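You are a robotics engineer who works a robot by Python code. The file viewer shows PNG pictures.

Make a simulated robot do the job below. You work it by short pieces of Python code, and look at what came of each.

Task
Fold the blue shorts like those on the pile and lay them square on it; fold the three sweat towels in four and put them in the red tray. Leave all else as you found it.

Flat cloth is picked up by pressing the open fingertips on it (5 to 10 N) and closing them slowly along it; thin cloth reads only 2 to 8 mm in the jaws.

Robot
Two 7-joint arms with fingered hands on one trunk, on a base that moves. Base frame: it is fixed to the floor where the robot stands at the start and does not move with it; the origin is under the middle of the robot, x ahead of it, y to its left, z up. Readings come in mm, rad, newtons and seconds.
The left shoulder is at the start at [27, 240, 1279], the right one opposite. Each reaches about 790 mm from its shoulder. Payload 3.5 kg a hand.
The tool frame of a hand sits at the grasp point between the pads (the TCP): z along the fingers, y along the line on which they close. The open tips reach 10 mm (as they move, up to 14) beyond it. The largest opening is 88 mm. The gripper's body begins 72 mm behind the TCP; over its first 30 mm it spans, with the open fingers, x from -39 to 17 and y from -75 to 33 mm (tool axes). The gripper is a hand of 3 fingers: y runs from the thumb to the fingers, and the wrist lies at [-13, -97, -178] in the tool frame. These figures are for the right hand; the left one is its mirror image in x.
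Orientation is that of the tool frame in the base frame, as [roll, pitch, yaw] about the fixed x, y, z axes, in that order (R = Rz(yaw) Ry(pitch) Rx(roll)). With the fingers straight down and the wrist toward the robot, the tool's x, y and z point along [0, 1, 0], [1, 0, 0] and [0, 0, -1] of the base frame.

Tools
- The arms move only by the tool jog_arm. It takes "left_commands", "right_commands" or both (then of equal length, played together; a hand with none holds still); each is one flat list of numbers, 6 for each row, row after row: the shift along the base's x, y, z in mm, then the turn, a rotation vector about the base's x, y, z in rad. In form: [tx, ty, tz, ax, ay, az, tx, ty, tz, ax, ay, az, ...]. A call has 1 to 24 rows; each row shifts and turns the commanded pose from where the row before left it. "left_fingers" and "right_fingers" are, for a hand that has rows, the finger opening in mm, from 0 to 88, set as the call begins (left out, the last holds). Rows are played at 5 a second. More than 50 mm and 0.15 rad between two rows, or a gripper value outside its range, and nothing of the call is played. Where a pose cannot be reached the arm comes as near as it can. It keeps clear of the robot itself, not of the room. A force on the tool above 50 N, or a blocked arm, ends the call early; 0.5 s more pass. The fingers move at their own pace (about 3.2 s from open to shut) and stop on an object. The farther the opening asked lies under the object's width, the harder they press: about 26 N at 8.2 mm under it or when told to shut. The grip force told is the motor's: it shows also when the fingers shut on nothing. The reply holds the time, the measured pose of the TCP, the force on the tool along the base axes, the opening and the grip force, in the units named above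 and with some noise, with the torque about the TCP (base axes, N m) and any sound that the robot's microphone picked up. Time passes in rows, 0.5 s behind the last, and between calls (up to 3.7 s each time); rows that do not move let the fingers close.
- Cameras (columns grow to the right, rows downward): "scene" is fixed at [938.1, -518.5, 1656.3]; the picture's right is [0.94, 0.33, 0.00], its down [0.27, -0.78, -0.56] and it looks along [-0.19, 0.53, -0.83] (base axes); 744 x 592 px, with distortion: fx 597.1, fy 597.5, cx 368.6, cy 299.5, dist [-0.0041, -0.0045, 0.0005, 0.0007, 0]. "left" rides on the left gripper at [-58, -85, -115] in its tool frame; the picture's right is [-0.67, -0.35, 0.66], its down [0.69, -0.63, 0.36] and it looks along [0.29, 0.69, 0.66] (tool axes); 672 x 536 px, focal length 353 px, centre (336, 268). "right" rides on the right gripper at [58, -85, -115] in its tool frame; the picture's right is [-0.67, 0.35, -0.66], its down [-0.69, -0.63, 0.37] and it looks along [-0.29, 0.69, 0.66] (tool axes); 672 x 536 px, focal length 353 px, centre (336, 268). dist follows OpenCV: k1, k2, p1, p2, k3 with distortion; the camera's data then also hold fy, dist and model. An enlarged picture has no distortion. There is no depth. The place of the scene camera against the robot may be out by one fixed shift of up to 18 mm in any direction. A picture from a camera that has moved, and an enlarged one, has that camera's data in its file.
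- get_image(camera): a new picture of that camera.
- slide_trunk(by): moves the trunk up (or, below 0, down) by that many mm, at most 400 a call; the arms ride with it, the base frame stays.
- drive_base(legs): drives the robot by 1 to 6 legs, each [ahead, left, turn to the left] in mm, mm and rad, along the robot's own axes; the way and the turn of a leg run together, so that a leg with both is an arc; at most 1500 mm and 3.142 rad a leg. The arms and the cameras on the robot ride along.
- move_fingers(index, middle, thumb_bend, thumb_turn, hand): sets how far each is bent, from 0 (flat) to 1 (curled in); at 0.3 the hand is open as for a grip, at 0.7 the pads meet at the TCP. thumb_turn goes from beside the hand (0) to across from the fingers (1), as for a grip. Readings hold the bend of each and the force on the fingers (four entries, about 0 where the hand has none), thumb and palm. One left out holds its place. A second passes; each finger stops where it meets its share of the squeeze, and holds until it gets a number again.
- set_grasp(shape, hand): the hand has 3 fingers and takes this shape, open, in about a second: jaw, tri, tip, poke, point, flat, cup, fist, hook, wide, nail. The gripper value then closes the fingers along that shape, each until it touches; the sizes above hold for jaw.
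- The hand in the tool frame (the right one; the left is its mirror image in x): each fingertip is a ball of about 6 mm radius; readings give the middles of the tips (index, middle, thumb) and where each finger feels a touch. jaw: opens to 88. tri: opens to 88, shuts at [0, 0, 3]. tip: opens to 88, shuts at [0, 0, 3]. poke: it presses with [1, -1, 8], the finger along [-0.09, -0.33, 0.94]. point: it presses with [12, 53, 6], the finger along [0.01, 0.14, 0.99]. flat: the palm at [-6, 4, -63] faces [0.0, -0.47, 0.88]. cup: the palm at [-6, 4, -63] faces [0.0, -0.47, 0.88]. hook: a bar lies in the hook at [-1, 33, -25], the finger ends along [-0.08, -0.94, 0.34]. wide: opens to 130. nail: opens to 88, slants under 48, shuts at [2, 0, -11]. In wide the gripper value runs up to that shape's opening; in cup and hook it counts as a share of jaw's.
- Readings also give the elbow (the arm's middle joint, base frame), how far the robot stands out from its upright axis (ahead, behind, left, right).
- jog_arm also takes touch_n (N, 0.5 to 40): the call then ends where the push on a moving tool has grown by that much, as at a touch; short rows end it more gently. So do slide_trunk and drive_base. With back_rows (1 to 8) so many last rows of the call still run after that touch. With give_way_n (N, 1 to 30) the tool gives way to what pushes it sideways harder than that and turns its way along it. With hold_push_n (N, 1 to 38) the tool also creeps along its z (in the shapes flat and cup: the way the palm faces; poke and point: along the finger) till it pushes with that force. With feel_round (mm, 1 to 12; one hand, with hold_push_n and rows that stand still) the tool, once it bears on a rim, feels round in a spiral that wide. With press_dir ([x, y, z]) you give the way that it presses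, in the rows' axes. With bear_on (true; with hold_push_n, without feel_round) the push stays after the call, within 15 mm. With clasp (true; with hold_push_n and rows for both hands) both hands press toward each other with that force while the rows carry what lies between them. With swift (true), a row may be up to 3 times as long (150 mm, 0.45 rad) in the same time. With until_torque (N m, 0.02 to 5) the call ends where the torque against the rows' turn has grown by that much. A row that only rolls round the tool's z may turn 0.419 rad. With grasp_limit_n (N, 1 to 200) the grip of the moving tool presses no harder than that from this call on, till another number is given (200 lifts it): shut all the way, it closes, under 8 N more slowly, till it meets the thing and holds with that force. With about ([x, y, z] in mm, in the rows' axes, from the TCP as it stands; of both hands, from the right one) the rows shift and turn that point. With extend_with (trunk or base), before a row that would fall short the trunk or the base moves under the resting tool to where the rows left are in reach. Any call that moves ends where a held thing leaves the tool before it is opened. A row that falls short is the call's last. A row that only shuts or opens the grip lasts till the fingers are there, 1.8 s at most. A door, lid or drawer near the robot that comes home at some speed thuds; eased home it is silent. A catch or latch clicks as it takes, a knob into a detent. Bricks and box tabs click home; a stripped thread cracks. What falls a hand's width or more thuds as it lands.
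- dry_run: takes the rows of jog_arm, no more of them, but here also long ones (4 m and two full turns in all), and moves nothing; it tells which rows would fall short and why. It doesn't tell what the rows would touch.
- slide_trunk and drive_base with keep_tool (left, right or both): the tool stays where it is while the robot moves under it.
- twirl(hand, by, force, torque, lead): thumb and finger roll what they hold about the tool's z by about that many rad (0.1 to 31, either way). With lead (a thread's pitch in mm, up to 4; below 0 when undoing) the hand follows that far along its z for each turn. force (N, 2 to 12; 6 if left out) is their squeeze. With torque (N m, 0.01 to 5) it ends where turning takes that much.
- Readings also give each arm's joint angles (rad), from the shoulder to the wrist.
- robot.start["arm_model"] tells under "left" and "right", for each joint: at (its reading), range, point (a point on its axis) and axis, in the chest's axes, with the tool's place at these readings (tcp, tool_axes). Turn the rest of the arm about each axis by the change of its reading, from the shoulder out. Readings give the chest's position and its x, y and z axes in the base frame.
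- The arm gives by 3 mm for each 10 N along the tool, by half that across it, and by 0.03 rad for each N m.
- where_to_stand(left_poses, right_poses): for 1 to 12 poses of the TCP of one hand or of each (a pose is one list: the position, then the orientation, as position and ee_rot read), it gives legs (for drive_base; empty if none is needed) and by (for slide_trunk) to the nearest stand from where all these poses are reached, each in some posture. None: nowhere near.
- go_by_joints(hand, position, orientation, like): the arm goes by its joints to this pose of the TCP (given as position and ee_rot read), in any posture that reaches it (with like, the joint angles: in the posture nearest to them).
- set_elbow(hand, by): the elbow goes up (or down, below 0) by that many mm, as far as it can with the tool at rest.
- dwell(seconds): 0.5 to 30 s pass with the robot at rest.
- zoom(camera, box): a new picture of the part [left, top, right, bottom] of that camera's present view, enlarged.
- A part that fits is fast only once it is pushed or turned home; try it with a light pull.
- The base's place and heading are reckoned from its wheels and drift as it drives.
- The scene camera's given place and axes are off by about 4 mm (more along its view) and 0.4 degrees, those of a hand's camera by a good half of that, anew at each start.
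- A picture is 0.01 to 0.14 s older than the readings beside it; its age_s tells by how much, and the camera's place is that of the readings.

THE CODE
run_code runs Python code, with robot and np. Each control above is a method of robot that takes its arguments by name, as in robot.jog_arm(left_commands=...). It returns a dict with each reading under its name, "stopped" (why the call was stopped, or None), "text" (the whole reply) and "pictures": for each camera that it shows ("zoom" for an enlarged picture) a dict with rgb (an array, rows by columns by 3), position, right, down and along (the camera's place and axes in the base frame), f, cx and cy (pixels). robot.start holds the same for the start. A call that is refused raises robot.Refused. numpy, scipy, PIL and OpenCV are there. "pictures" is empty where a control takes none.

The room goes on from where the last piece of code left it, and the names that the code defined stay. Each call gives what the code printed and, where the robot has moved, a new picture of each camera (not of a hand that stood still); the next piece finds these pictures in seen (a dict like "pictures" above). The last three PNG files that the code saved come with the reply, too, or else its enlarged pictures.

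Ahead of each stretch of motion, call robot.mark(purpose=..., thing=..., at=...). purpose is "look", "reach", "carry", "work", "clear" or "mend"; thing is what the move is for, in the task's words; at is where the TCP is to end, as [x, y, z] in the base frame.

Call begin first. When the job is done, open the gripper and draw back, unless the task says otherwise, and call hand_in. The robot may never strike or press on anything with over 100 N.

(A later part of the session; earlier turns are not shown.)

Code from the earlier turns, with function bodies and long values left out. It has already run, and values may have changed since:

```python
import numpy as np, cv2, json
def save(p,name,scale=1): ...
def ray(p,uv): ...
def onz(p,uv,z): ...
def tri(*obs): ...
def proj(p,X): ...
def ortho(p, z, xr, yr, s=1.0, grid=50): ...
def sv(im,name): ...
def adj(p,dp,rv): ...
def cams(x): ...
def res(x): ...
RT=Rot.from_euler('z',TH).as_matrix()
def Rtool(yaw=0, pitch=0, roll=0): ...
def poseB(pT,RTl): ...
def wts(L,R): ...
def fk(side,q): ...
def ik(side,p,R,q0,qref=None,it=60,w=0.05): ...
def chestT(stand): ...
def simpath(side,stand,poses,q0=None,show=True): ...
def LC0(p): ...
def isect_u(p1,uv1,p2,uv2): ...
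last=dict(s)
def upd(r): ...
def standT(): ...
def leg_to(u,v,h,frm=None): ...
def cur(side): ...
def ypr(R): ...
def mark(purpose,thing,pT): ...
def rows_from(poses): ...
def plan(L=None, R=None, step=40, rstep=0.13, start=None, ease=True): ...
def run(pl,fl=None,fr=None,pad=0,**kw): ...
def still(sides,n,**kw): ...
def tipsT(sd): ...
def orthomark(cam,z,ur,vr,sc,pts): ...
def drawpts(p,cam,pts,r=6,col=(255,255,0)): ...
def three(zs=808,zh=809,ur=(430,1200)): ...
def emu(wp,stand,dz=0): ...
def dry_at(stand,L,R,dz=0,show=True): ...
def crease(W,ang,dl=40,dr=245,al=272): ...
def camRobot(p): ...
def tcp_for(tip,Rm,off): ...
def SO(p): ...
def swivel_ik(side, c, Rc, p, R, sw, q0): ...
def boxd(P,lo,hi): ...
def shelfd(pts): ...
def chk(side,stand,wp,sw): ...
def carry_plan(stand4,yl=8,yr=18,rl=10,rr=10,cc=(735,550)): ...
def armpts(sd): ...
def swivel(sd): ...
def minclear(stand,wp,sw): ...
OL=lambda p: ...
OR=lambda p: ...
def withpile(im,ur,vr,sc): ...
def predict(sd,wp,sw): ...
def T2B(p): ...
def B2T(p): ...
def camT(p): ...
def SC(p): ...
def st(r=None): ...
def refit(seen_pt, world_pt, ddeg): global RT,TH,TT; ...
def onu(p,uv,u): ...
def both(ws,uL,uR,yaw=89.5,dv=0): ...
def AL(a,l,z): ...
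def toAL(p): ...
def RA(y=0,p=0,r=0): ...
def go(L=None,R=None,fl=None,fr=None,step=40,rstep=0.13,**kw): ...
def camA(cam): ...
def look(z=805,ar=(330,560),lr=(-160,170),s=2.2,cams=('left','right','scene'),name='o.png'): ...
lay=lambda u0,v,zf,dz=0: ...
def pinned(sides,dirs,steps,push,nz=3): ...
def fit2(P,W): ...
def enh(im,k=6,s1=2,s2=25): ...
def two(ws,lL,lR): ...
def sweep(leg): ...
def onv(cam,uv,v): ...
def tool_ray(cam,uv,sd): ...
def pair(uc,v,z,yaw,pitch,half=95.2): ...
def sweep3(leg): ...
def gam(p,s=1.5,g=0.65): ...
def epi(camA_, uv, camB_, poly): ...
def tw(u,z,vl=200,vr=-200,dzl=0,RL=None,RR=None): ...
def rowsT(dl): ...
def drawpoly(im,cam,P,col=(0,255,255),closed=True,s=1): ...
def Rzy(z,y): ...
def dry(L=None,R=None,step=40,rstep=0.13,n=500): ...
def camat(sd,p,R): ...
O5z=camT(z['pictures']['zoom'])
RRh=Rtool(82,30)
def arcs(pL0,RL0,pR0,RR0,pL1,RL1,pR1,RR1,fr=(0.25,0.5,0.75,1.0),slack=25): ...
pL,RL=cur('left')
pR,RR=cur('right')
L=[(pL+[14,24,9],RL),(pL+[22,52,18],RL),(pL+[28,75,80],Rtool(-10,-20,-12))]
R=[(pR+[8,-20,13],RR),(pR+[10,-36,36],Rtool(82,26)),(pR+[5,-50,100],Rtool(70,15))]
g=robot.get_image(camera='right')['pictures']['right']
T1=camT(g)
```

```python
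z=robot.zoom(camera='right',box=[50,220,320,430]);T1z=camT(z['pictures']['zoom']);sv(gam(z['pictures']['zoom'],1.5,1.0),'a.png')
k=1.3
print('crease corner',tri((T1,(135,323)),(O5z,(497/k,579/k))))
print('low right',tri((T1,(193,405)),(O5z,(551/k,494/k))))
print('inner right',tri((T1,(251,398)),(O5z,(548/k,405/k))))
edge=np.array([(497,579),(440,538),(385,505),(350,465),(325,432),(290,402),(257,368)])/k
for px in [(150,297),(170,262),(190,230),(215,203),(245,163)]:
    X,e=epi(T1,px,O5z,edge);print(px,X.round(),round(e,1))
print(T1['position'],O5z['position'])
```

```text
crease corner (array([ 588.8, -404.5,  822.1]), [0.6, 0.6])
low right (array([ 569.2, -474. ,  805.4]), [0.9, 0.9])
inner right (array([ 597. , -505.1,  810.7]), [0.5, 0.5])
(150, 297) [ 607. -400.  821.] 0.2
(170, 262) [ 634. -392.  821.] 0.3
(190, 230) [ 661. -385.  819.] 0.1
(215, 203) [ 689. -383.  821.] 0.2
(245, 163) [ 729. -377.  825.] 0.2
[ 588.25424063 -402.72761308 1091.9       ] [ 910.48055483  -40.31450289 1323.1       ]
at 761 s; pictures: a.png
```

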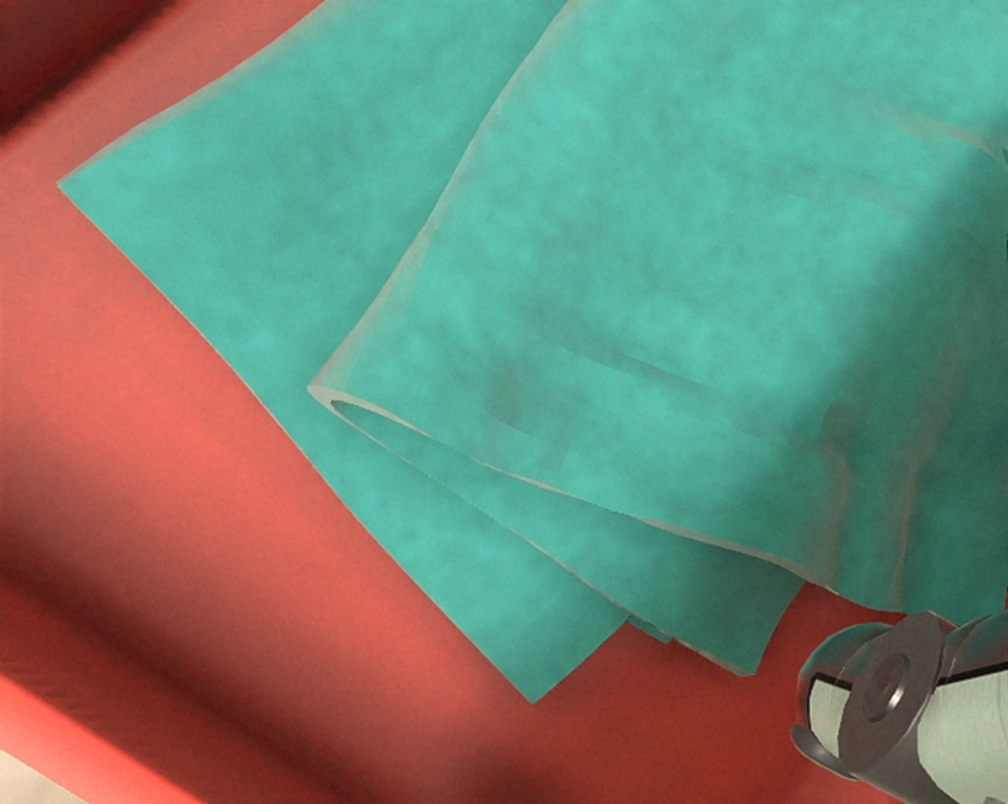

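```python
Rf=Rtool(-76,0);Gf=np.array([624,-405,828.])
dry(R=[((626,-420,900),Rtool(-55,-5)),(Gf+[0,0,30],Rf),(Gf,Rf),((622,-390,860),Rtool(-80,-12)),((620,-366,832),Rtool(-88,-30))])
mark('mend','teal sweat towel',Gf)
r=go(R=[((626,-420,905),Rtool(-55,-5)),(Gf+[0,0,32],Rf),(Gf+[0,0,4],Rf)],step=22,fr=40)
z=robot.zoom(camera='right',box=[190,220,450,440]);sv(gam(z['pictures']['zoom'],1.4,0.8),'a.png');print(tipsT('right').round())
```

```text
17 every row is in reach
right fingertips at the last pose, as now bent (base frame): [[375.0, -652.0, 815.0], [362.0, -646.0, 815.0], [392.0, -601.0, 845.0]]
stopped: None t 764.4
stand [321.5  60.8  -3.4] chest z 1212.5
left [800.7 306.6 905.3] [ -9.6 -20.3 -12. ] F [ 0.3 -0.3 -0.2] gap 33.3 grip 0.0 elb [ 555.  538. 1150.] q [ 0.83  1.21 -0.92  1.79  1.65 -1.27  1.08]
right [ 623.8 -404.1  832.4] [-76.1   0.3   0. ] F [-0.2  1.3  1.6] gap 39.4 grip 0.1 elb [ 308. -309.  939.] q [-0.11  0.44  0.12  2.09  0.58 -2.13  1.94]
[[ 635. -428.  829.]
 [ 621. -431.  829.]
 [ 617. -379.  831.]]
at 764 s; pictures: scene, right, a.png
```

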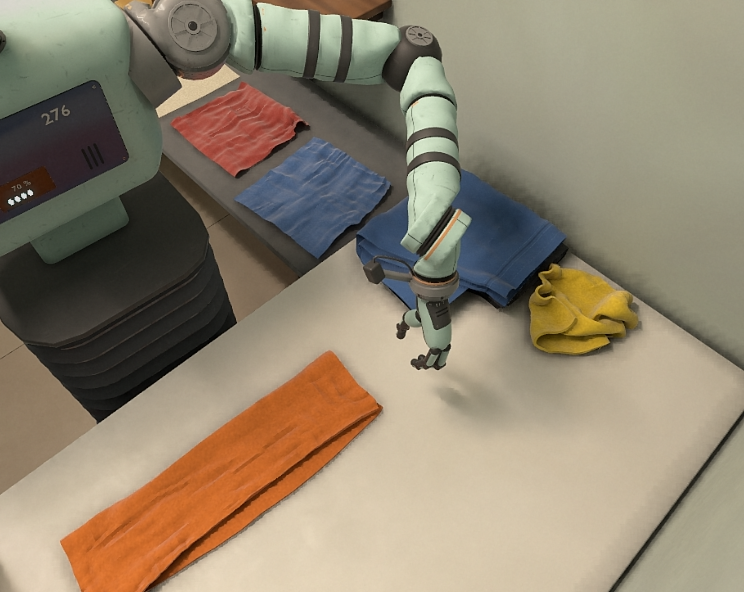

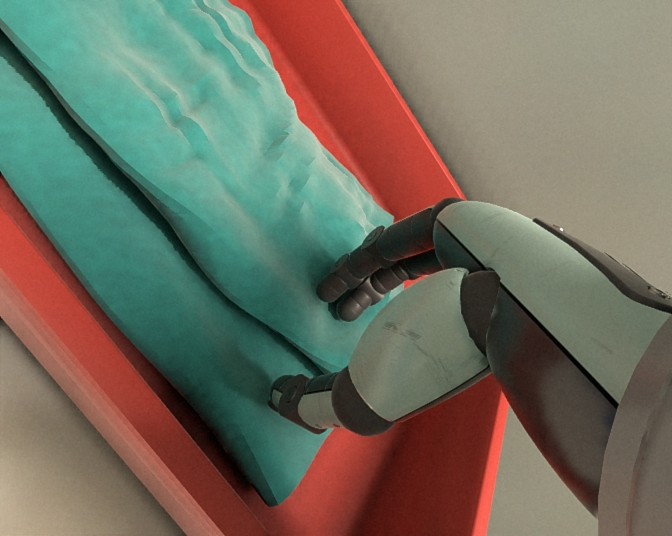

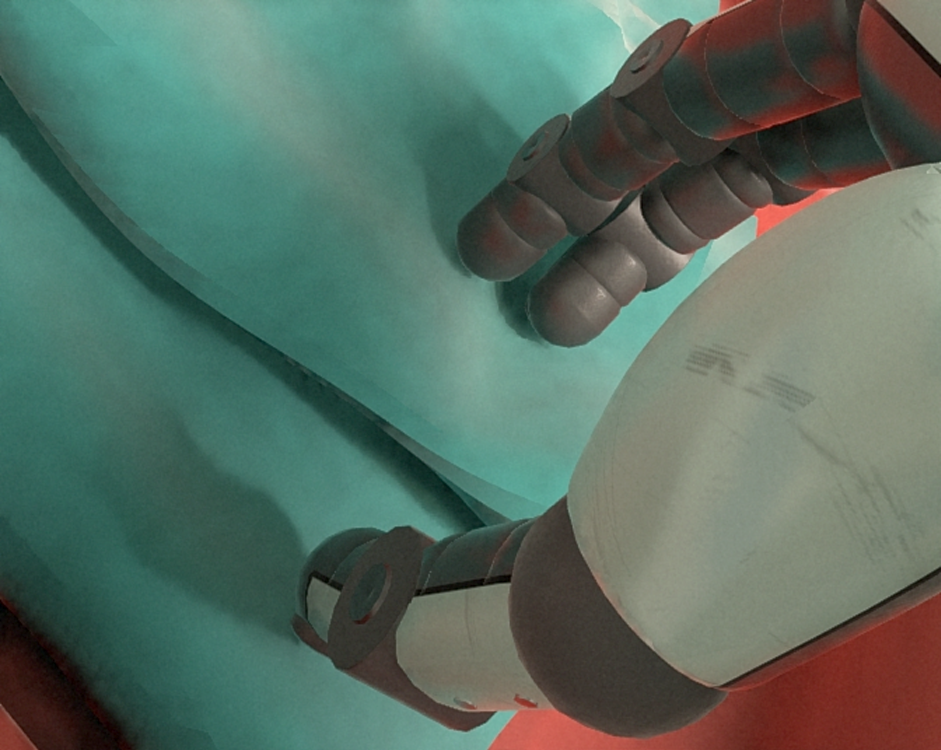

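```python
r=upd(robot.jog_arm(right_commands=rowsT([[0,0,-3,0,0,0]]*2+[[0,0,0,0,0,0]]*9),right_fingers=0,grasp_limit_n=200));st(r)
z=robot.zoom(camera='right',box=[190,220,450,440]);sv(gam(z['pictures']['zoom'],1.4,0.8),'a.png');print(tipsT('right').round())
```

```text
stopped: None t 766.9
stand [321.5  60.8  -3.4] chest z 1212.5
left [800.7 306.9 905.2] [ -9.6 -20.3 -12.1] F [ 0.3 -0.3 -0.2] gap 33.3 grip 0.0 elb [ 555.  538. 1150.] q [ 0.83  1.21 -0.92  1.79  1.65 -1.27  1.08]
right [ 624.2 -403.5  827.5] [-76.    0.2   0.1] F [0.  1.9 2.5] gap 0.0 grip 25.6 elb [ 307. -309.  940.] q [-0.11  0.44  0.11  2.08  0.56 -2.11  1.94]
[[ 629. -405.  825.]
 [ 617. -407.  825.]
 [ 622. -394.  824.]]
at 767 s; pictures: scene, right, a.png
```

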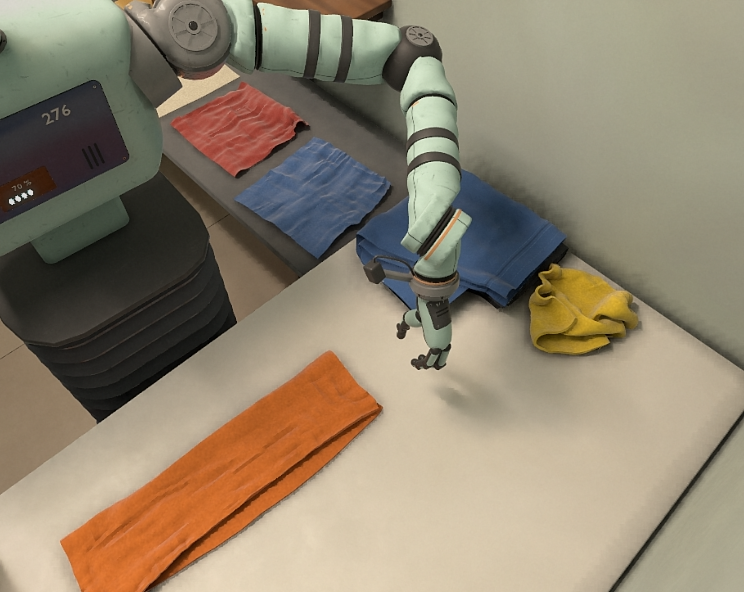

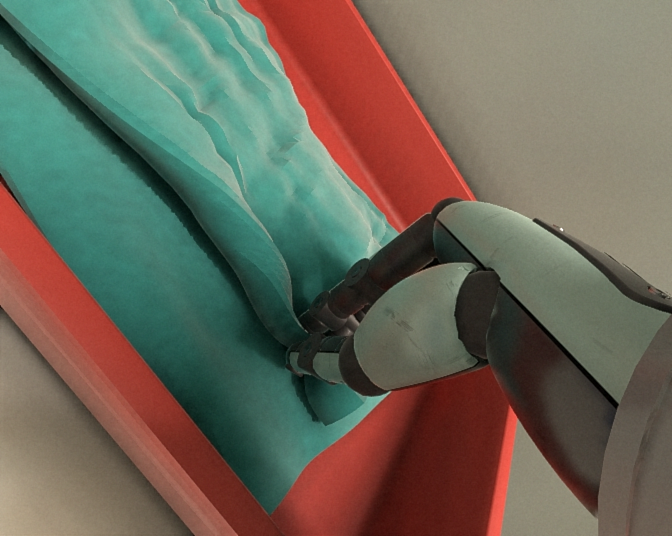

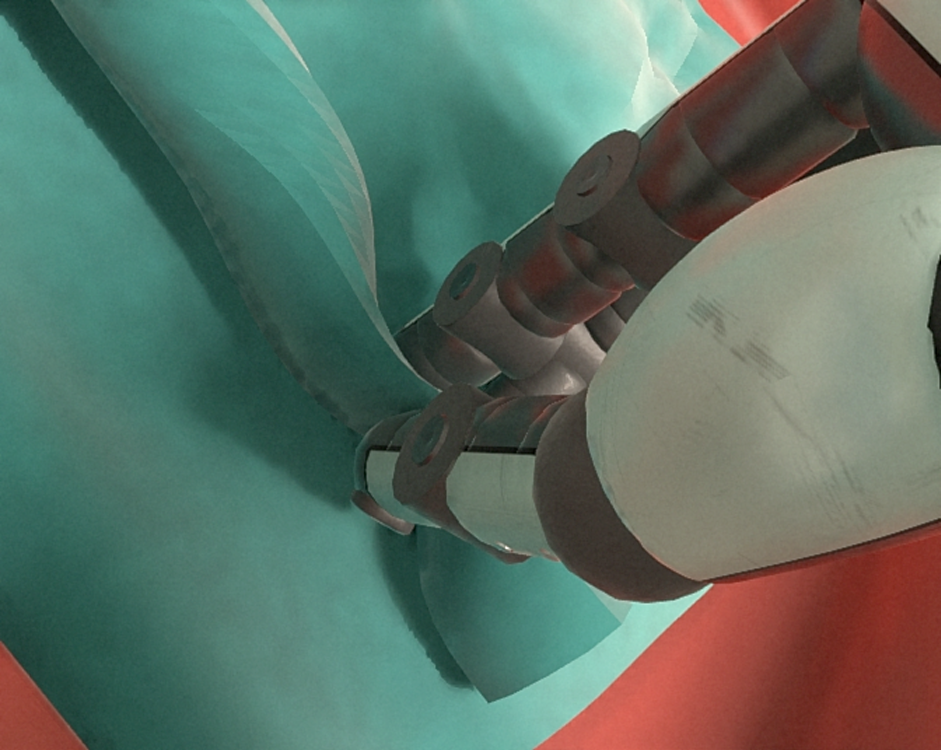

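```python
mark('mend','teal sweat towel',(620,-364,833))
r=go(R=[((623,-400,846),Rtool(-77,-5)),((621,-378,860),Rtool(-82,-18))],step=12,rstep=0.08)
g=robot.get_image(camera='right')['pictures']['right'];sv(gam(g,1.5,0.8),'a.png')
```

```text
stopped: None t 768.6
stand [321.5  60.8  -3.4] chest z 1212.4
left [800.7 306.8 905.3] [ -9.6 -20.3 -12. ] F [-0.1 -0.9  0.1] gap 33.3 grip 0.1 elb [ 555.  538. 1150.] q [ 0.83  1.21 -0.92  1.79  1.65 -1.27  1.08]
right [ 621.2 -378.3  858.8] [-82.1 -18.   -0.3] F [ 0.4 -0.5  1.3] gap 0.0 grip 25.5 elb [ 376. -240.  916.] q [ 0.11  0.16  0.47  2.1   0.96 -2.67  1.98]
at 769 s; pictures: scene, right, a.png
```

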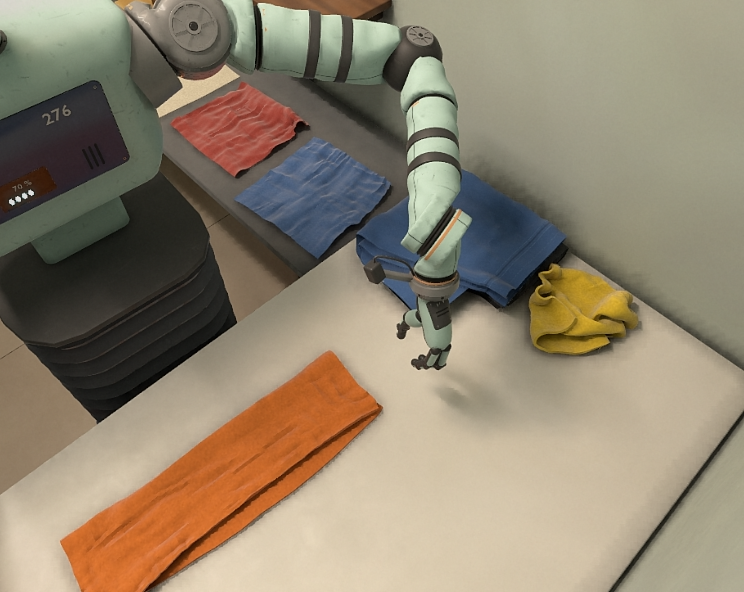

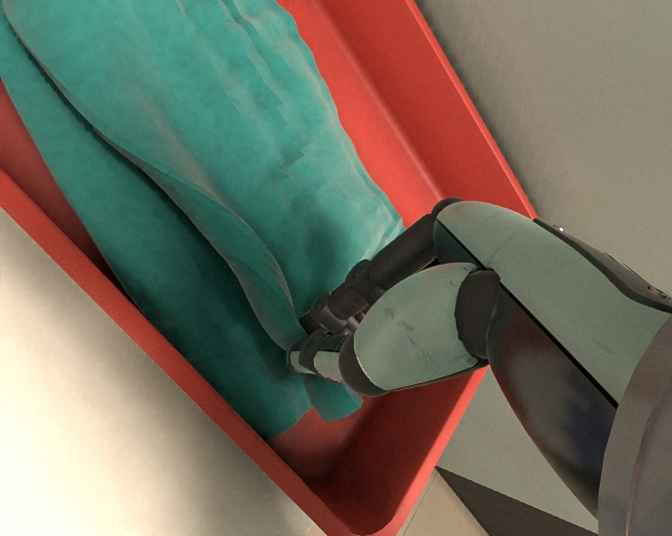

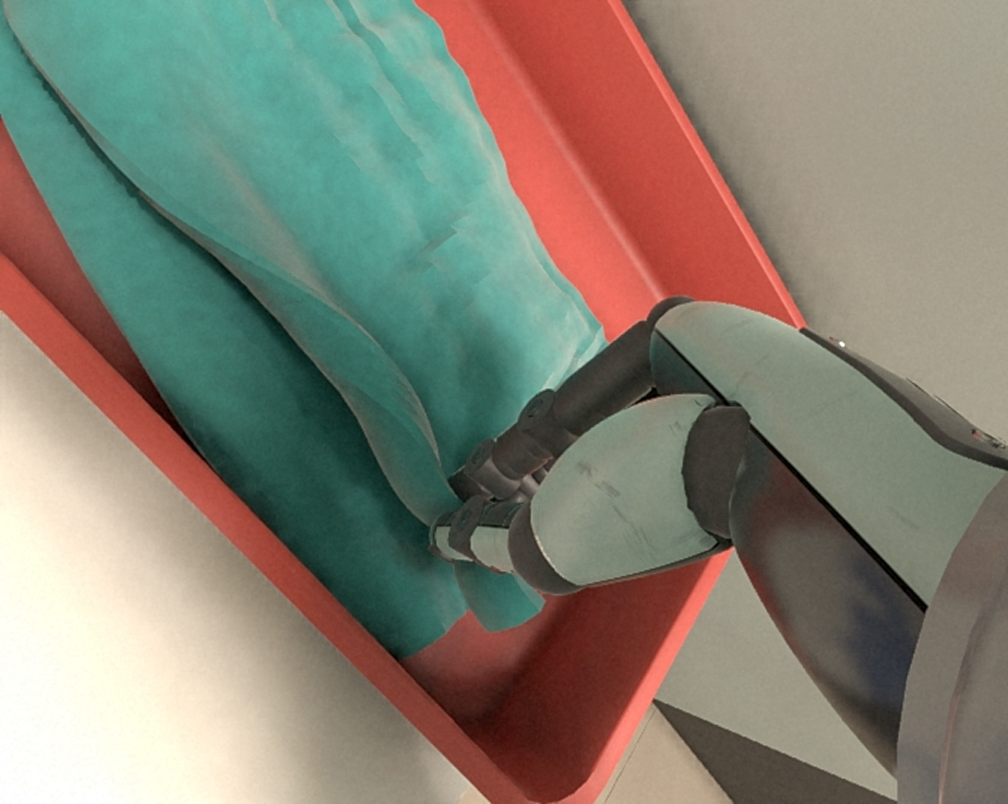

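```python
T2=camT(seen['right']);sv(ortho(T2,813,(540,880),(-570,-310),2.6),'a.png');print(T2['position'])
dry(R=[((620,-362,852),Rtool(-86,-27)),((620,-358,836),Rtool(-88,-33))],step=10,rstep=0.08)
```

```text
[ 673.27216322 -325.24598403  994.2       ]
5 every row is in reach
right fingertips at the last pose, as now bent (base frame): [[388.0, -623.0, 833.0], [376.0, -617.0, 833.0], [388.0, -613.0, 839.0]]
at 769 s; pictures: scene, a.png
```

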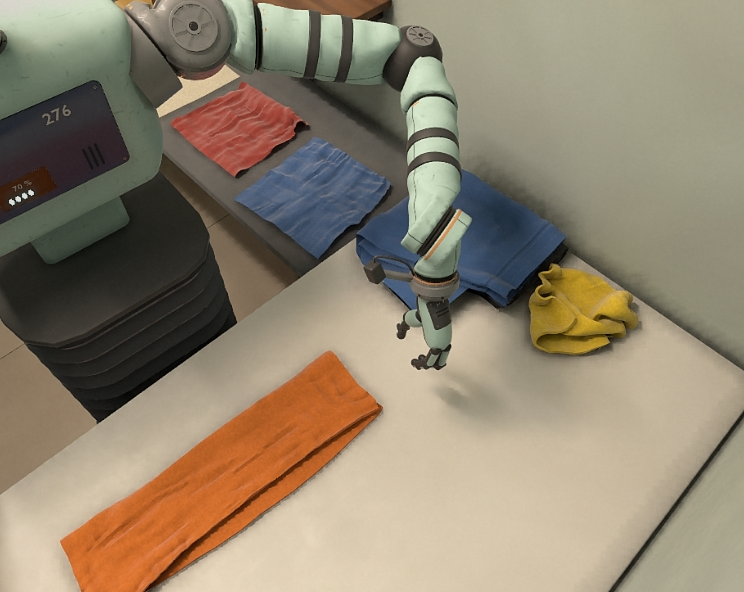

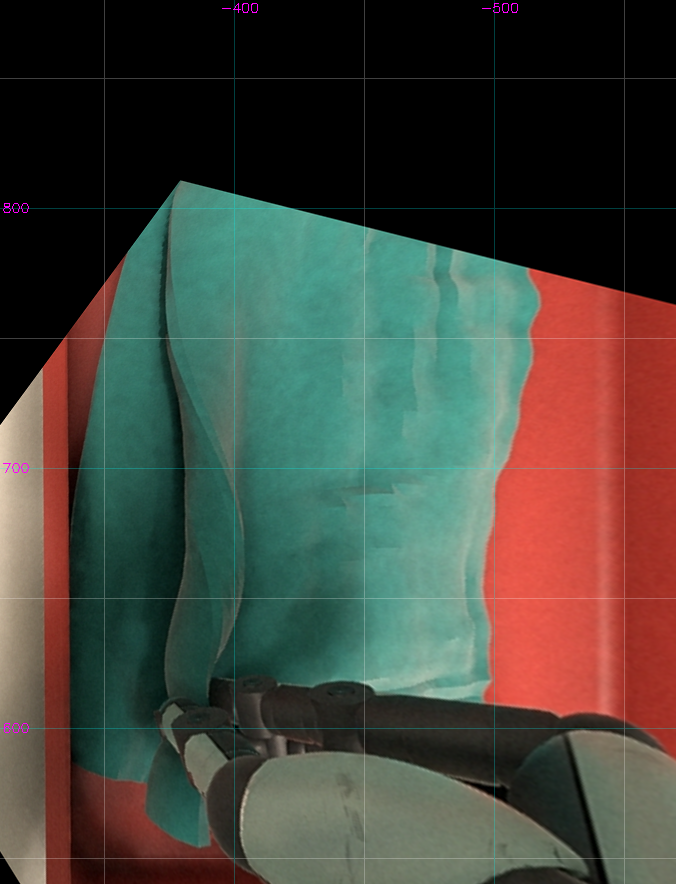

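```python
Re=Rtool(-88,-34)
r=go(R=[((619,-358,856),Rtool(-86,-28)),((618,-351,848),Re),((618,-354,838),Re)],step=9,rstep=0.08)
mark('clear','teal sweat towel',(625,-400,950))
r=upd(robot.jog_arm(right_commands=rowsT([[0,-1.2,0,0,0,0]]*4),right_fingers=20));st(r)
r=go(R=[((618,-359,862),Re),((622,-375,905),Rtool(-70,-25)),((640,-390,965),Rtool(-15,-15))],step=25)
g=robot.get_image(camera='right')['pictures']['right'];T3=camT(g);sv(ortho(T3,820,(540,880),(-570,-310),2.6),'a.png')
```

```text
stopped: None t 770.2
stand [321.4  60.7  -3.4] chest z 1212.5
left [800.5 307.  905.3] [ -9.6 -20.3 -12. ] F [-0.  -0.1  0.4] gap 33.3 grip 0.0 elb [ 555.  538. 1150.] q [ 0.83  1.21 -0.92  1.79  1.65 -1.27  1.08]
right [ 617.6 -353.8  838.9] [-88.2 -33.8   0.2] F [-0.3  0.4  3.6] gap 0.0 grip 25.8 elb [ 436. -173.  922.] q [ 0.32 -0.09  0.83  2.02  0.97 -2.83  1.88]
stopped: None t 771.4
stand [321.5  60.8  -3.4] chest z 1212.3
left [800.7 307.  905.2] [ -9.6 -20.3 -12.1] F [ 0.1 -0.8  0.2] gap 33.3 grip 0.0 elb [ 555.  538. 1150.] q [ 0.83  1.21 -0.92  1.79  1.65 -1.27  1.08]
right [ 618.3 -358.7  838.7] [-88.2 -33.8   0.3] F [-0.1  0.5  2.4] gap 23.2 grip 11.3 elb [ 433. -181.  921.] q [ 0.31 -0.06  0.81  2.    1.02 -2.85  1.93]
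stopped: stopped in row 3 (right hand): the held thing left the tool; the commanded pose is now the measured one t 772.6
stand [321.5  60.8  -3.4] chest z 1212.3
left [800.5 306.8 905.4] [ -9.6 -20.2 -12. ] F [-0.6  0.4 -0.3] gap 33.3 grip 0.2 elb [ 555.  538. 1150.] q [ 0.83  1.21 -0.92  1.79  1.65 -1.27  1.08]
right [ 618.5 -363.   876.9] [-82.6 -31.6   0.2] F [0.8 1.2 1.8] gap 19.1 grip 0.1 elb [ 488. -151.  944.] q [ 0.53 -0.16  1.01  2.09  0.76 -2.87  1.58]
at 773 s; pictures: scene, right, a.png
```

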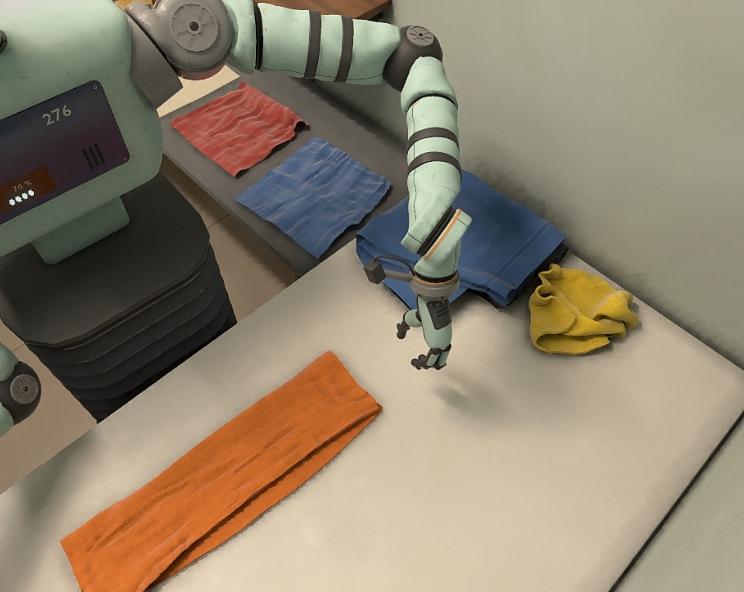

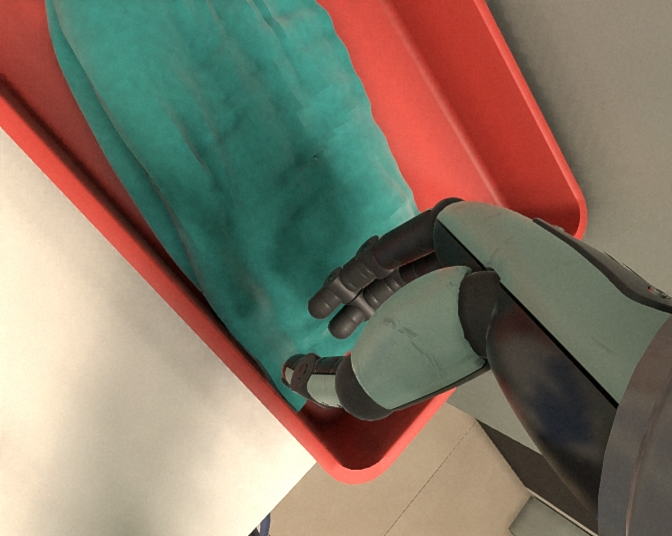

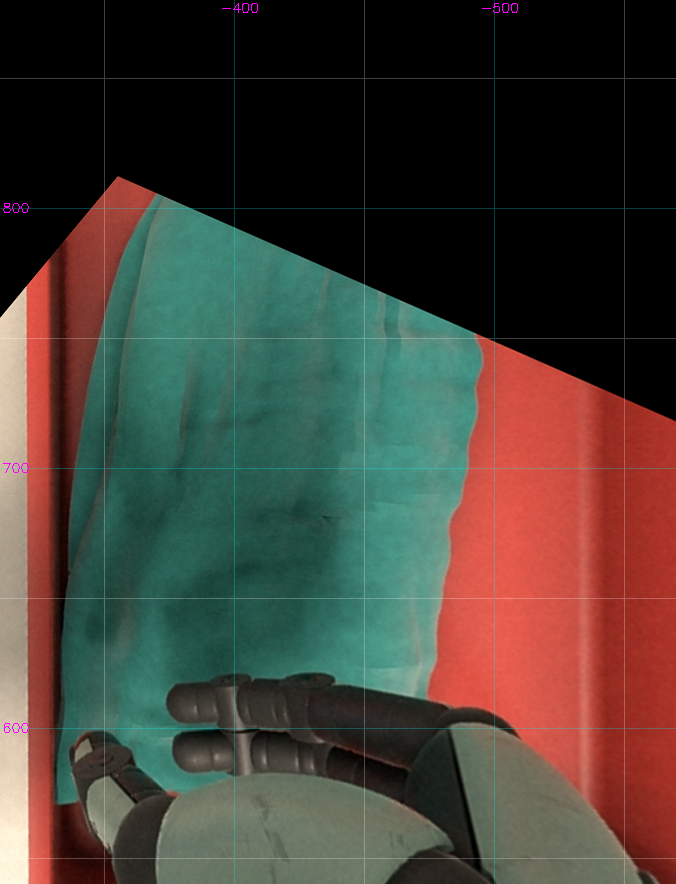

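```python
for rl in (0,6,12):
    RRp=Rtool(85,0,rl);RLp=Rtool(-95,0,rl)
    gR=np.array([762,7,821.]);gL=np.array([686,21,821.])
    Rw=[((640,-385,965),Rtool(-20,-12)),((720,-200,960),Rtool(40,0)),(gR+[0,-25,70],RRp),(gR,RRp),(gR+[0,50,210],RRp),(gR+[-10,-180,10],RRp)]
    Lw=[((790,280,930),Rtool(-25,-15,-8)),((735,180,945),Rtool(-60,-5,0)),(gL+[0,25,70],RLp),(gL,RLp),(gL+[0,50,210],RLp),(gL+[-10,-180,10],RLp)]
    dry(L=Lw,R=Rw,n=420)
```

```text
61 right hand would fall short: row 8, 10, 11, 12, 13, 14, 15, 16, 17, 18, 19, 20, 21, 22, 23, 24 (row 8: the arm would meet the robot's body; short by 5.0 mm and 0.017 rad; another posture of the arm reaches the last pose; with extend_with the robot looks for a place from which the rows are in reach)
left fingertips at the last pose, as now bent (base frame): [[508.0, -484.0, 828.0], [520.0, -491.0, 828.0], [536.0, -44
61 right hand would fall short: row 8, 10, 11, 12, 13, 14, 15, 16, 17, 18, 19, 20, 21, 22, 23, 24 (row 8: the arm would meet the robot's body; short by 6.0 mm and 0.035 rad; another posture of the arm reaches the last pose; with extend_with the robot looks for a place from which the rows are in reach)
left fingertips at the last pose, as now bent (base frame): [[508.0, -484.0, 828.0], [520.0, -491.0, 829.0], [536.0, -44
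61 left hand would fall short: row 24 (row 24: the arm would meet the other arm; short by 73.0 mm and 0.0 rad; another posture of the arm reaches the last pose; with extend_with the robot looks for a place from which the rows are in reach)
right hand would fall short: row 8, 9, 10, 11, 12, 13, 14, 15, 16, 17, 18, 19, 20, 21, 22, 23, 24 (row 8: the arm would meet the robot's body; short by 7.0 mm and 0.035 rad; another p
at 773 s; pictures: scene
```

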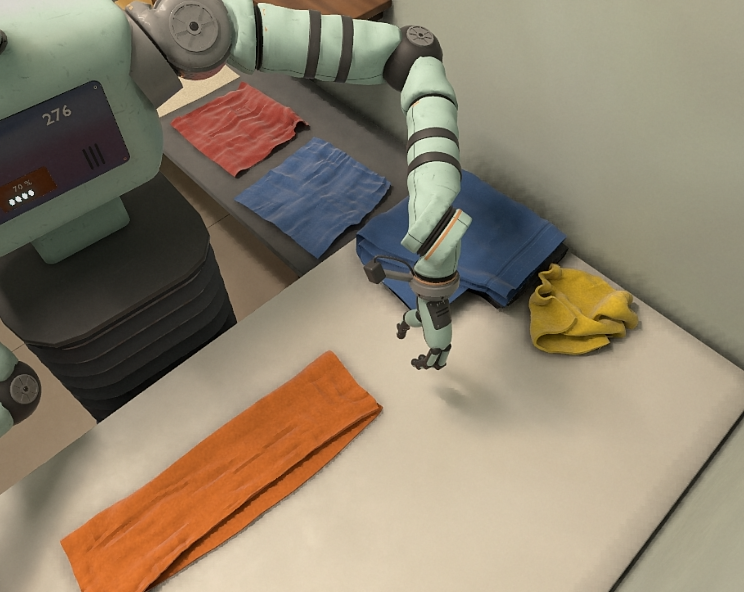

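```python
mark('clear','teal sweat towel',(650,-390,965))
r=go(R=[((622,-378,915),Rtool(-60,-24)),((645,-392,965),Rtool(-5,-14))],step=25,fr=56)
print(swivel('right'))
g=robot.get_image(camera='right')['pictures']['right'];T3=camT(g);sv(ortho(T3,820,(540,880),(-570,-310),2.6),'a.png')
```

```text
stopped: None t 776.2
stand [321.5  60.8  -3.4] chest z 1212.3
left [800.9 306.9 905.2] [ -9.6 -20.3 -12.1] F [-0.8  0.4 -0.2] gap 33.3 grip 0.0 elb [ 555.  539. 1150.] q [ 0.83  1.21 -0.92  1.79  1.65 -1.27  1.08]
right [ 645.2 -392.8  964.7] [ -4.9 -14.1   0. ] F [-0.1  1.8  0. ] gap 55.1 grip 0.0 elb [ 595. -147. 1030.] q [ 1.01 -0.11  1.4   2.17  0.73 -2.88 -0.05]
-49.37428287529882
at 776 s; pictures: scene, right, a.png
```

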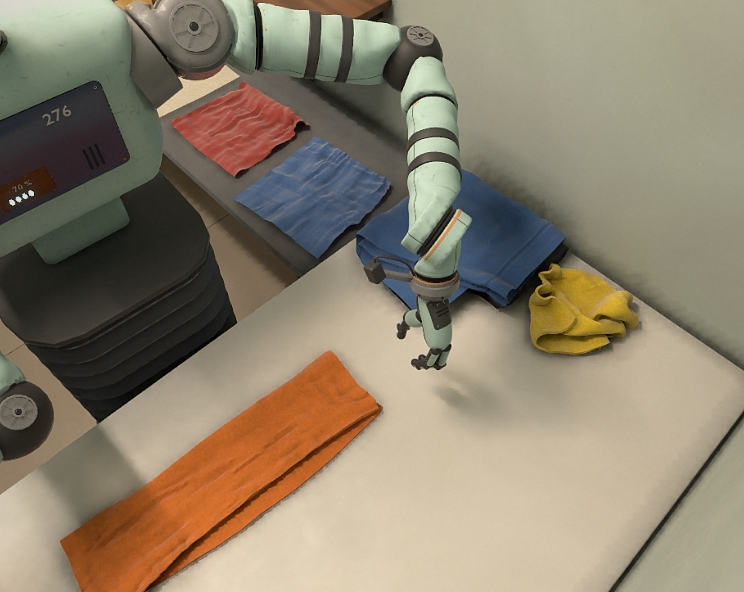

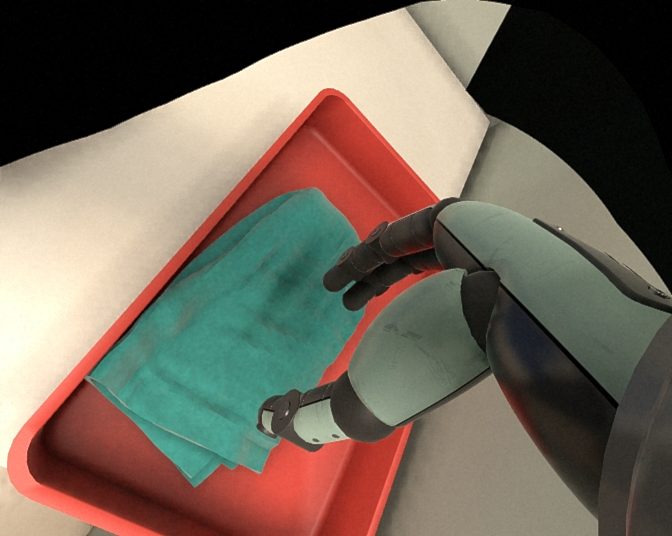

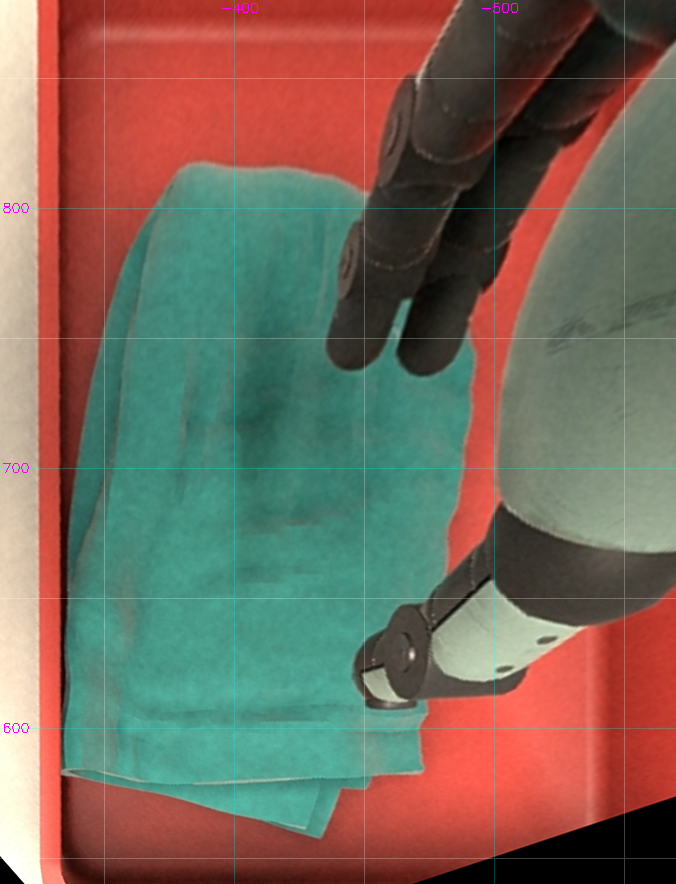

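```python
c=B2T(last['chest position']);Rc=RT.T@np.array(last['chest axes']).T;q0=np.array(last['right_joint angles'])
pT=np.array([762,-30,930.]);RT_=Rtool(85,0,6)
q1,e,pts,sa=swivel_ik('right',c,Rc,pT,RT_,50,np.array([0.88,0.62,-0.84,1.74,1.8,-1.45,-0.2]));print(q1.round(2),e,sa)
for f in np.linspace(0,1,9):
    pp,RR,pts,_=fk('right',q0+(q1-q0)*f);print((Rc@pp+c).round(),ypr(Rc@RR),'E',(Rc@pts[3]+c).round(),'W',(Rc@pts[5]+c).round())
```

```text
[ 0.8   0.55 -0.59  1.63  1.9  -1.73 -0.12] 2.0779841838675207e-08 50.00000003840689
[ 643. -393.  967.] [ -4.9 -13.9   0. ] E [ 595. -147. 1031.] W [ 591. -402. 1163.]
[ 727. -403. 1035.] [  4.1   0.2 -10.2] E [ 598. -169. 1032.] W [ 628. -391. 1212.]
[ 796. -373. 1100.] [ 17.7   9.2 -19.9] E [ 600. -190. 1034.] W [ 664. -364. 1254.]
[ 845. -311. 1142.] [ 33.8  12.6 -27.8] E [ 599. -210. 1036.] W [ 697. -324. 1280.]
[ 872. -233. 1151.] [ 49.7  11.4 -31.4] E [ 596. -229. 1037.] W [ 728. -276. 1288.]
[ 875. -154. 1126.] [ 63.5   7.9 -29.2] E [ 592. -247. 1037.] W [ 755. -226. 1273.]
[ 855.  -89. 1073.] [ 74.4   4.5 -21.3] E [ 586. -265. 1037.] W [ 775. -181. 1235.]
[ 816.  -47. 1004.] [81.8  2.  -9.1] E [ 577. -284. 1036.] W [ 786. -146. 1178.]
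[762. -30. 930.] [85. -0.  6.] E [ 566. -302. 1035.] W [ 785. -129. 1106.]
at 776 s; pictures: none, as the robot has not moved
```

```python
for Rw in ([((740,-330,965),Rtool(10,15)),((790,-180,950),Rtool(50,18)),((765,-30,900),Rtool(85,0,6))],
           [((760,-360,955),Rtool(10,10,10)),((800,-200,930),Rtool(55,25,5)),((765,-30,880),Rtool(85,0,6))]):
    dry(R=Rw,n=330)
```

```text
17 every row is in reach
right fingertips at the last pose, as now bent (base frame): [[674.0, -362.0, 896.0], [687.0, -370.0, 896.0], [642.0, -422.0, 898.0]]
17 every row is in reach
right fingertips at the last pose, as now bent (base frame): [[674.0, -361.0, 877.0], [686.0, -369.0, 876.0], [642.0, -422.0, 878.0]]
at 776 s; pictures: scene
```

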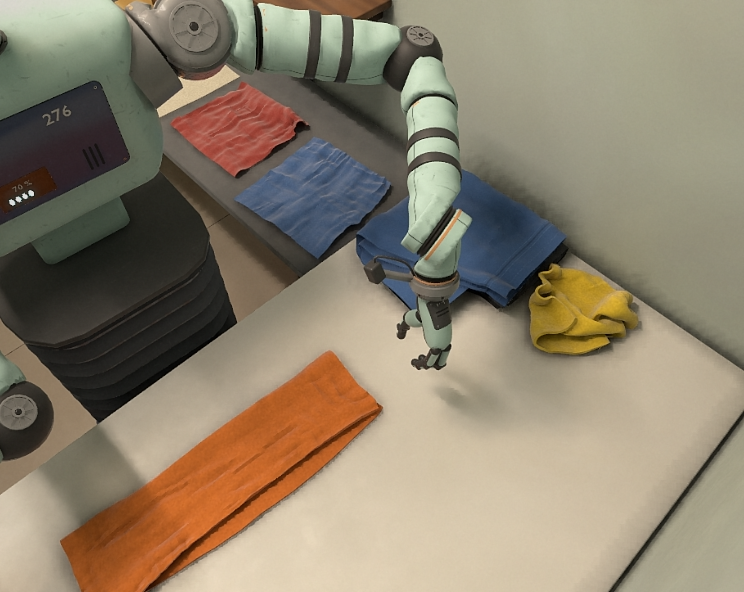

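```python
for rl in (0,6,12):
    RRp=Rtool(85,0,rl);RLp=Rtool(-95,0,rl)
    gR=np.array([762,7,821.]);gL=np.array([686,21,821.])
    Rw=[((760,-350,955),Rtool(10,10,10)),((800,-200,930),Rtool(55,22,5)),(gR+[0,-25,60],RRp),(gR,RRp),(gR+[0,50,210],RRp),(gR+[-10,-180,10],RRp)]
    Lw=[((790,280,930),Rtool(-25,-15,-8)),((735,180,935),Rtool(-60,-5,0)),(gL+[0,25,60],RLp),(gL,RLp),(gL+[0,50,210],RLp),(gL+[-10,-180,10],RLp)]
    dry(L=Lw[:4],R=Rw[:4],n=260);dry(L=Lw,R=Rw,n=360);print()
```

```text
18 every row is in reach
left fingertips at the last pose, as now bent (base frame): [[597.0, -328.0, 818.0], [609.0, -335.0, 818.0], [625.0, -292.0, 819.0]]
right fingertips at the last pose, as now bent (base frame): [[688.0, -327.0, 817.0], [701.0, -335.0, 818
48 every row is in reach
left fingertips at the last pose, as now bent (base frame): [[507.0, -484.0, 828.0], [519.0, -491.0, 828.0], [535.0, -448.0, 829.0]]
right fingertips at the last pose, as now bent (base frame): [[598.0, -484.0, 827.0], [611.0, -492.0, 828.0], [567.0, -544.0, 829.0]]

18 every row is in reach
left fingertips at the last pose, as now bent (base frame): [[598.0, -328.0, 818.0], [609.0, -335.0, 819.0], [625.0, -292.0, 819.0]]
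right fingertips at the last pose, as now bent (base frame): [[688.0, -327.0, 818.0], [700.0, -335.0, 817
48 every row is in reach
left fingertips at the last pose, as now bent (base frame): [[508.0, -484.0, 828.0], [519.0, -491.0, 829.0], [535.0, -448.0, 829.0]]
right fingertips at the last pose, as now bent (base frame): [[597.0, -483.0, 828.0], [610.0, -491.0, 827.0], [566.0, -544.0, 829.0]]

18 every row is in reach
left fingertips at the last pose, as now bent (base frame): [[598.0, -328.0, 817.0], [609.0, -335.0, 820.0], [625.0, -292.0, 819.0]]
right fingertips at the last pose, as now bent (base frame): [[687.0, -327.0, 818.0], [700.0, -335.0, 816
48 every row is in reach
left fingertips at the last pose, as now bent (base frame): [[508.0, -484.0, 827.0], [520.0, -491.0, 830.0], [536.0, -448.0, 829.0]]
right fingertips at the last pose, as now bent (base frame): [[597.0, -483.0, 828.0], [610.0, -491.0, 826.0], [566.0, -544.0, 829.0]]
at 776 s; pictures: scene
```

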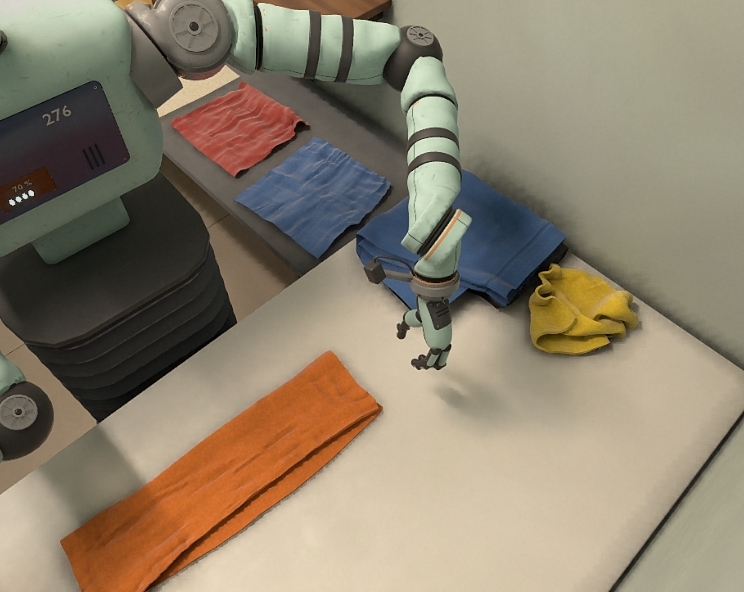

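```python
RRp=Rtool(85,0,3);RLp=Rtool(-95,0,3)
gR=np.array([762,8,821.]);gL=np.array([686,20,821.])
Rw=[((760,-350,955),Rtool(10,10,10)),((800,-200,930),Rtool(55,22,5)),(gR+[2,-25,60],RRp),(gR+[0,0,12],RRp)]
Lw=[((790,280,925),Rtool(-25,-15,-8)),((735,180,925),Rtool(-60,-5,0)),(gL+[-2,25,60],RLp),(gL+[0,0,12],RLp)]
mark('reach','orange sweat towel',gR)
r=go(L=Lw,R=Rw,step=32,fl=56,fr=56)
print(swivel('right'),swivel('left'))
```

```text
stopped: None t 780.5
stand [321.4  60.7  -3.4] chest z 1212.0
left [685.3  19.5 833.5] [-94.9  -0.1   3.1] F [-1.9 -0.3  0.1] gap 53.9 grip 0.1 elb [ 607.  388. 1032.] q [ 0.84  0.55 -1.13  1.79  1.39 -1.11 -0.09]
right [761.2   7.5 832.7] [85.3  0.1  3.1] F [-1.2  0.8  1.8] gap 55.1 grip 0.1 elb [ 516. -208.  959.] q [ 0.57  0.16 -0.35  1.47  1.49 -1.85 -0.36]
20.457198664457895 64.93585656072469
at 780 s; pictures: scene, right, left
```

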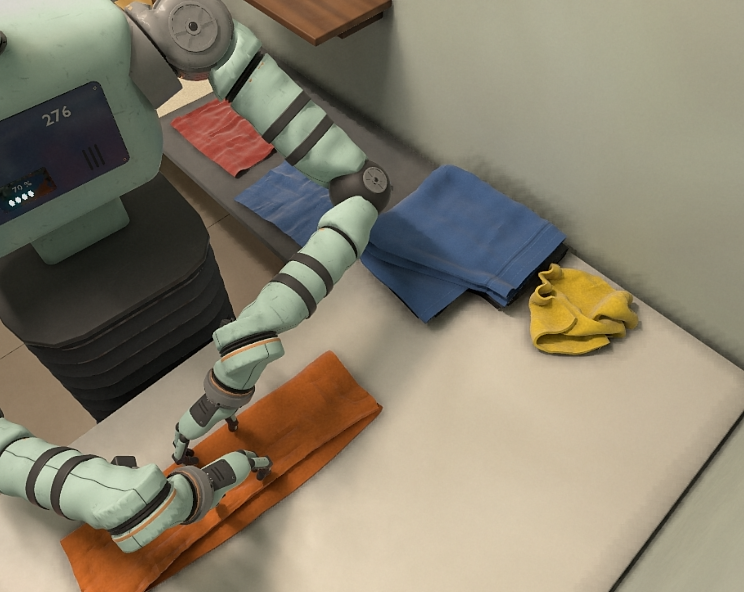

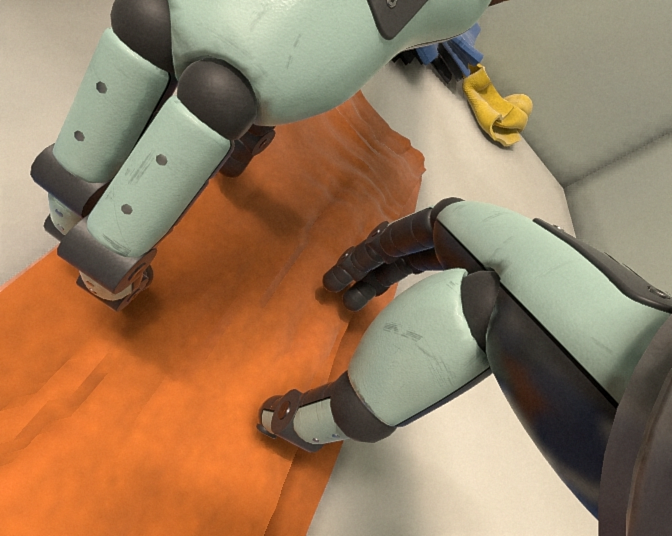

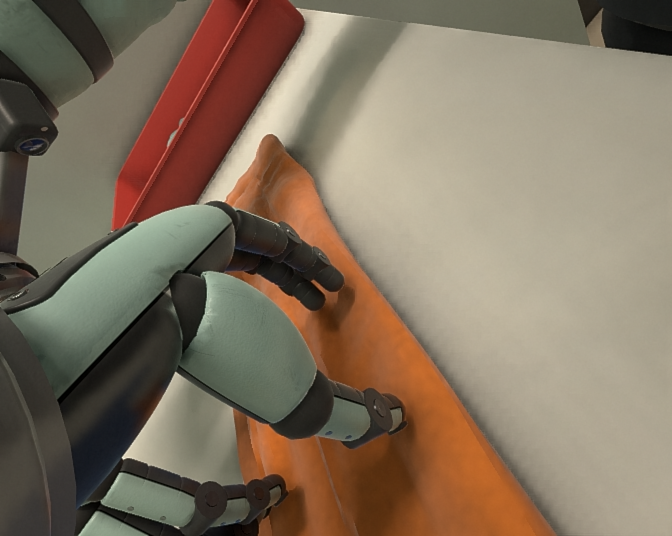

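```python
r=upd(robot.jog_arm(left_commands=rowsT([[0,0,-6,0,0,0]]*2),right_commands=rowsT([[0,0,-6,0,0,0]]*2)))
r=still(['left','right'],5,hold_push_n=8);st(r)
r=still(['left','right'],13,hold_push_n=8,left_fingers=0,right_fingers=0,grasp_limit_n=200);st(r)
z=robot.zoom(camera='scene',box=[50,330,400,592]);sv(gam(z['pictures']['zoom'],1.4,0.8),'a.png')
g=robot.get_image(camera='scene')['pictures']['scene'];sv(ortho(SC(g),810,(560,920),(-300,330),1.6),'b.png')
```

```text
stopped: None t 782.6
stand [321.5  60.8  -3.4] chest z 1212.5
left [685.6  19.2 814.5] [-94.8   0.1   3. ] F [-0.6 -0.4  5.9] gap 54.8 grip 0.1 elb [ 601.  385. 1023.] q [ 0.81  0.53 -1.14  1.74  1.37 -1.07 -0.15]
right [761.3   7.1 816.3] [85.1  0.3  3. ] F [0.4 0.5 5.4] gap 55.7 grip 0.2 elb [ 517. -216.  961.] q [ 0.57  0.19 -0.41  1.42  1.48 -1.74 -0.42]
stopped: None t 788.2
stand [321.4  60.7  -3.4] chest z 1212.4
left [685.8  19.1 816.8] [-94.9  -0.    3.2] F [ 0.6 -1.6  7.7] gap 0.0 grip 25.6 elb [ 602.  386. 1024.] q [ 0.81  0.53 -1.14  1.74  1.37 -1.07 -0.14]
right [760.7   8.  816.2] [85.1  0.2  3. ] F [-0.3  2.3  7.7] gap 0.0 grip 26.2 elb [ 517. -216.  961.] q [ 0.57  0.19 -0.41  1.42  1.48 -1.74 -0.42]
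at 788 s; pictures: scene, right, left, a.png, b.png
```

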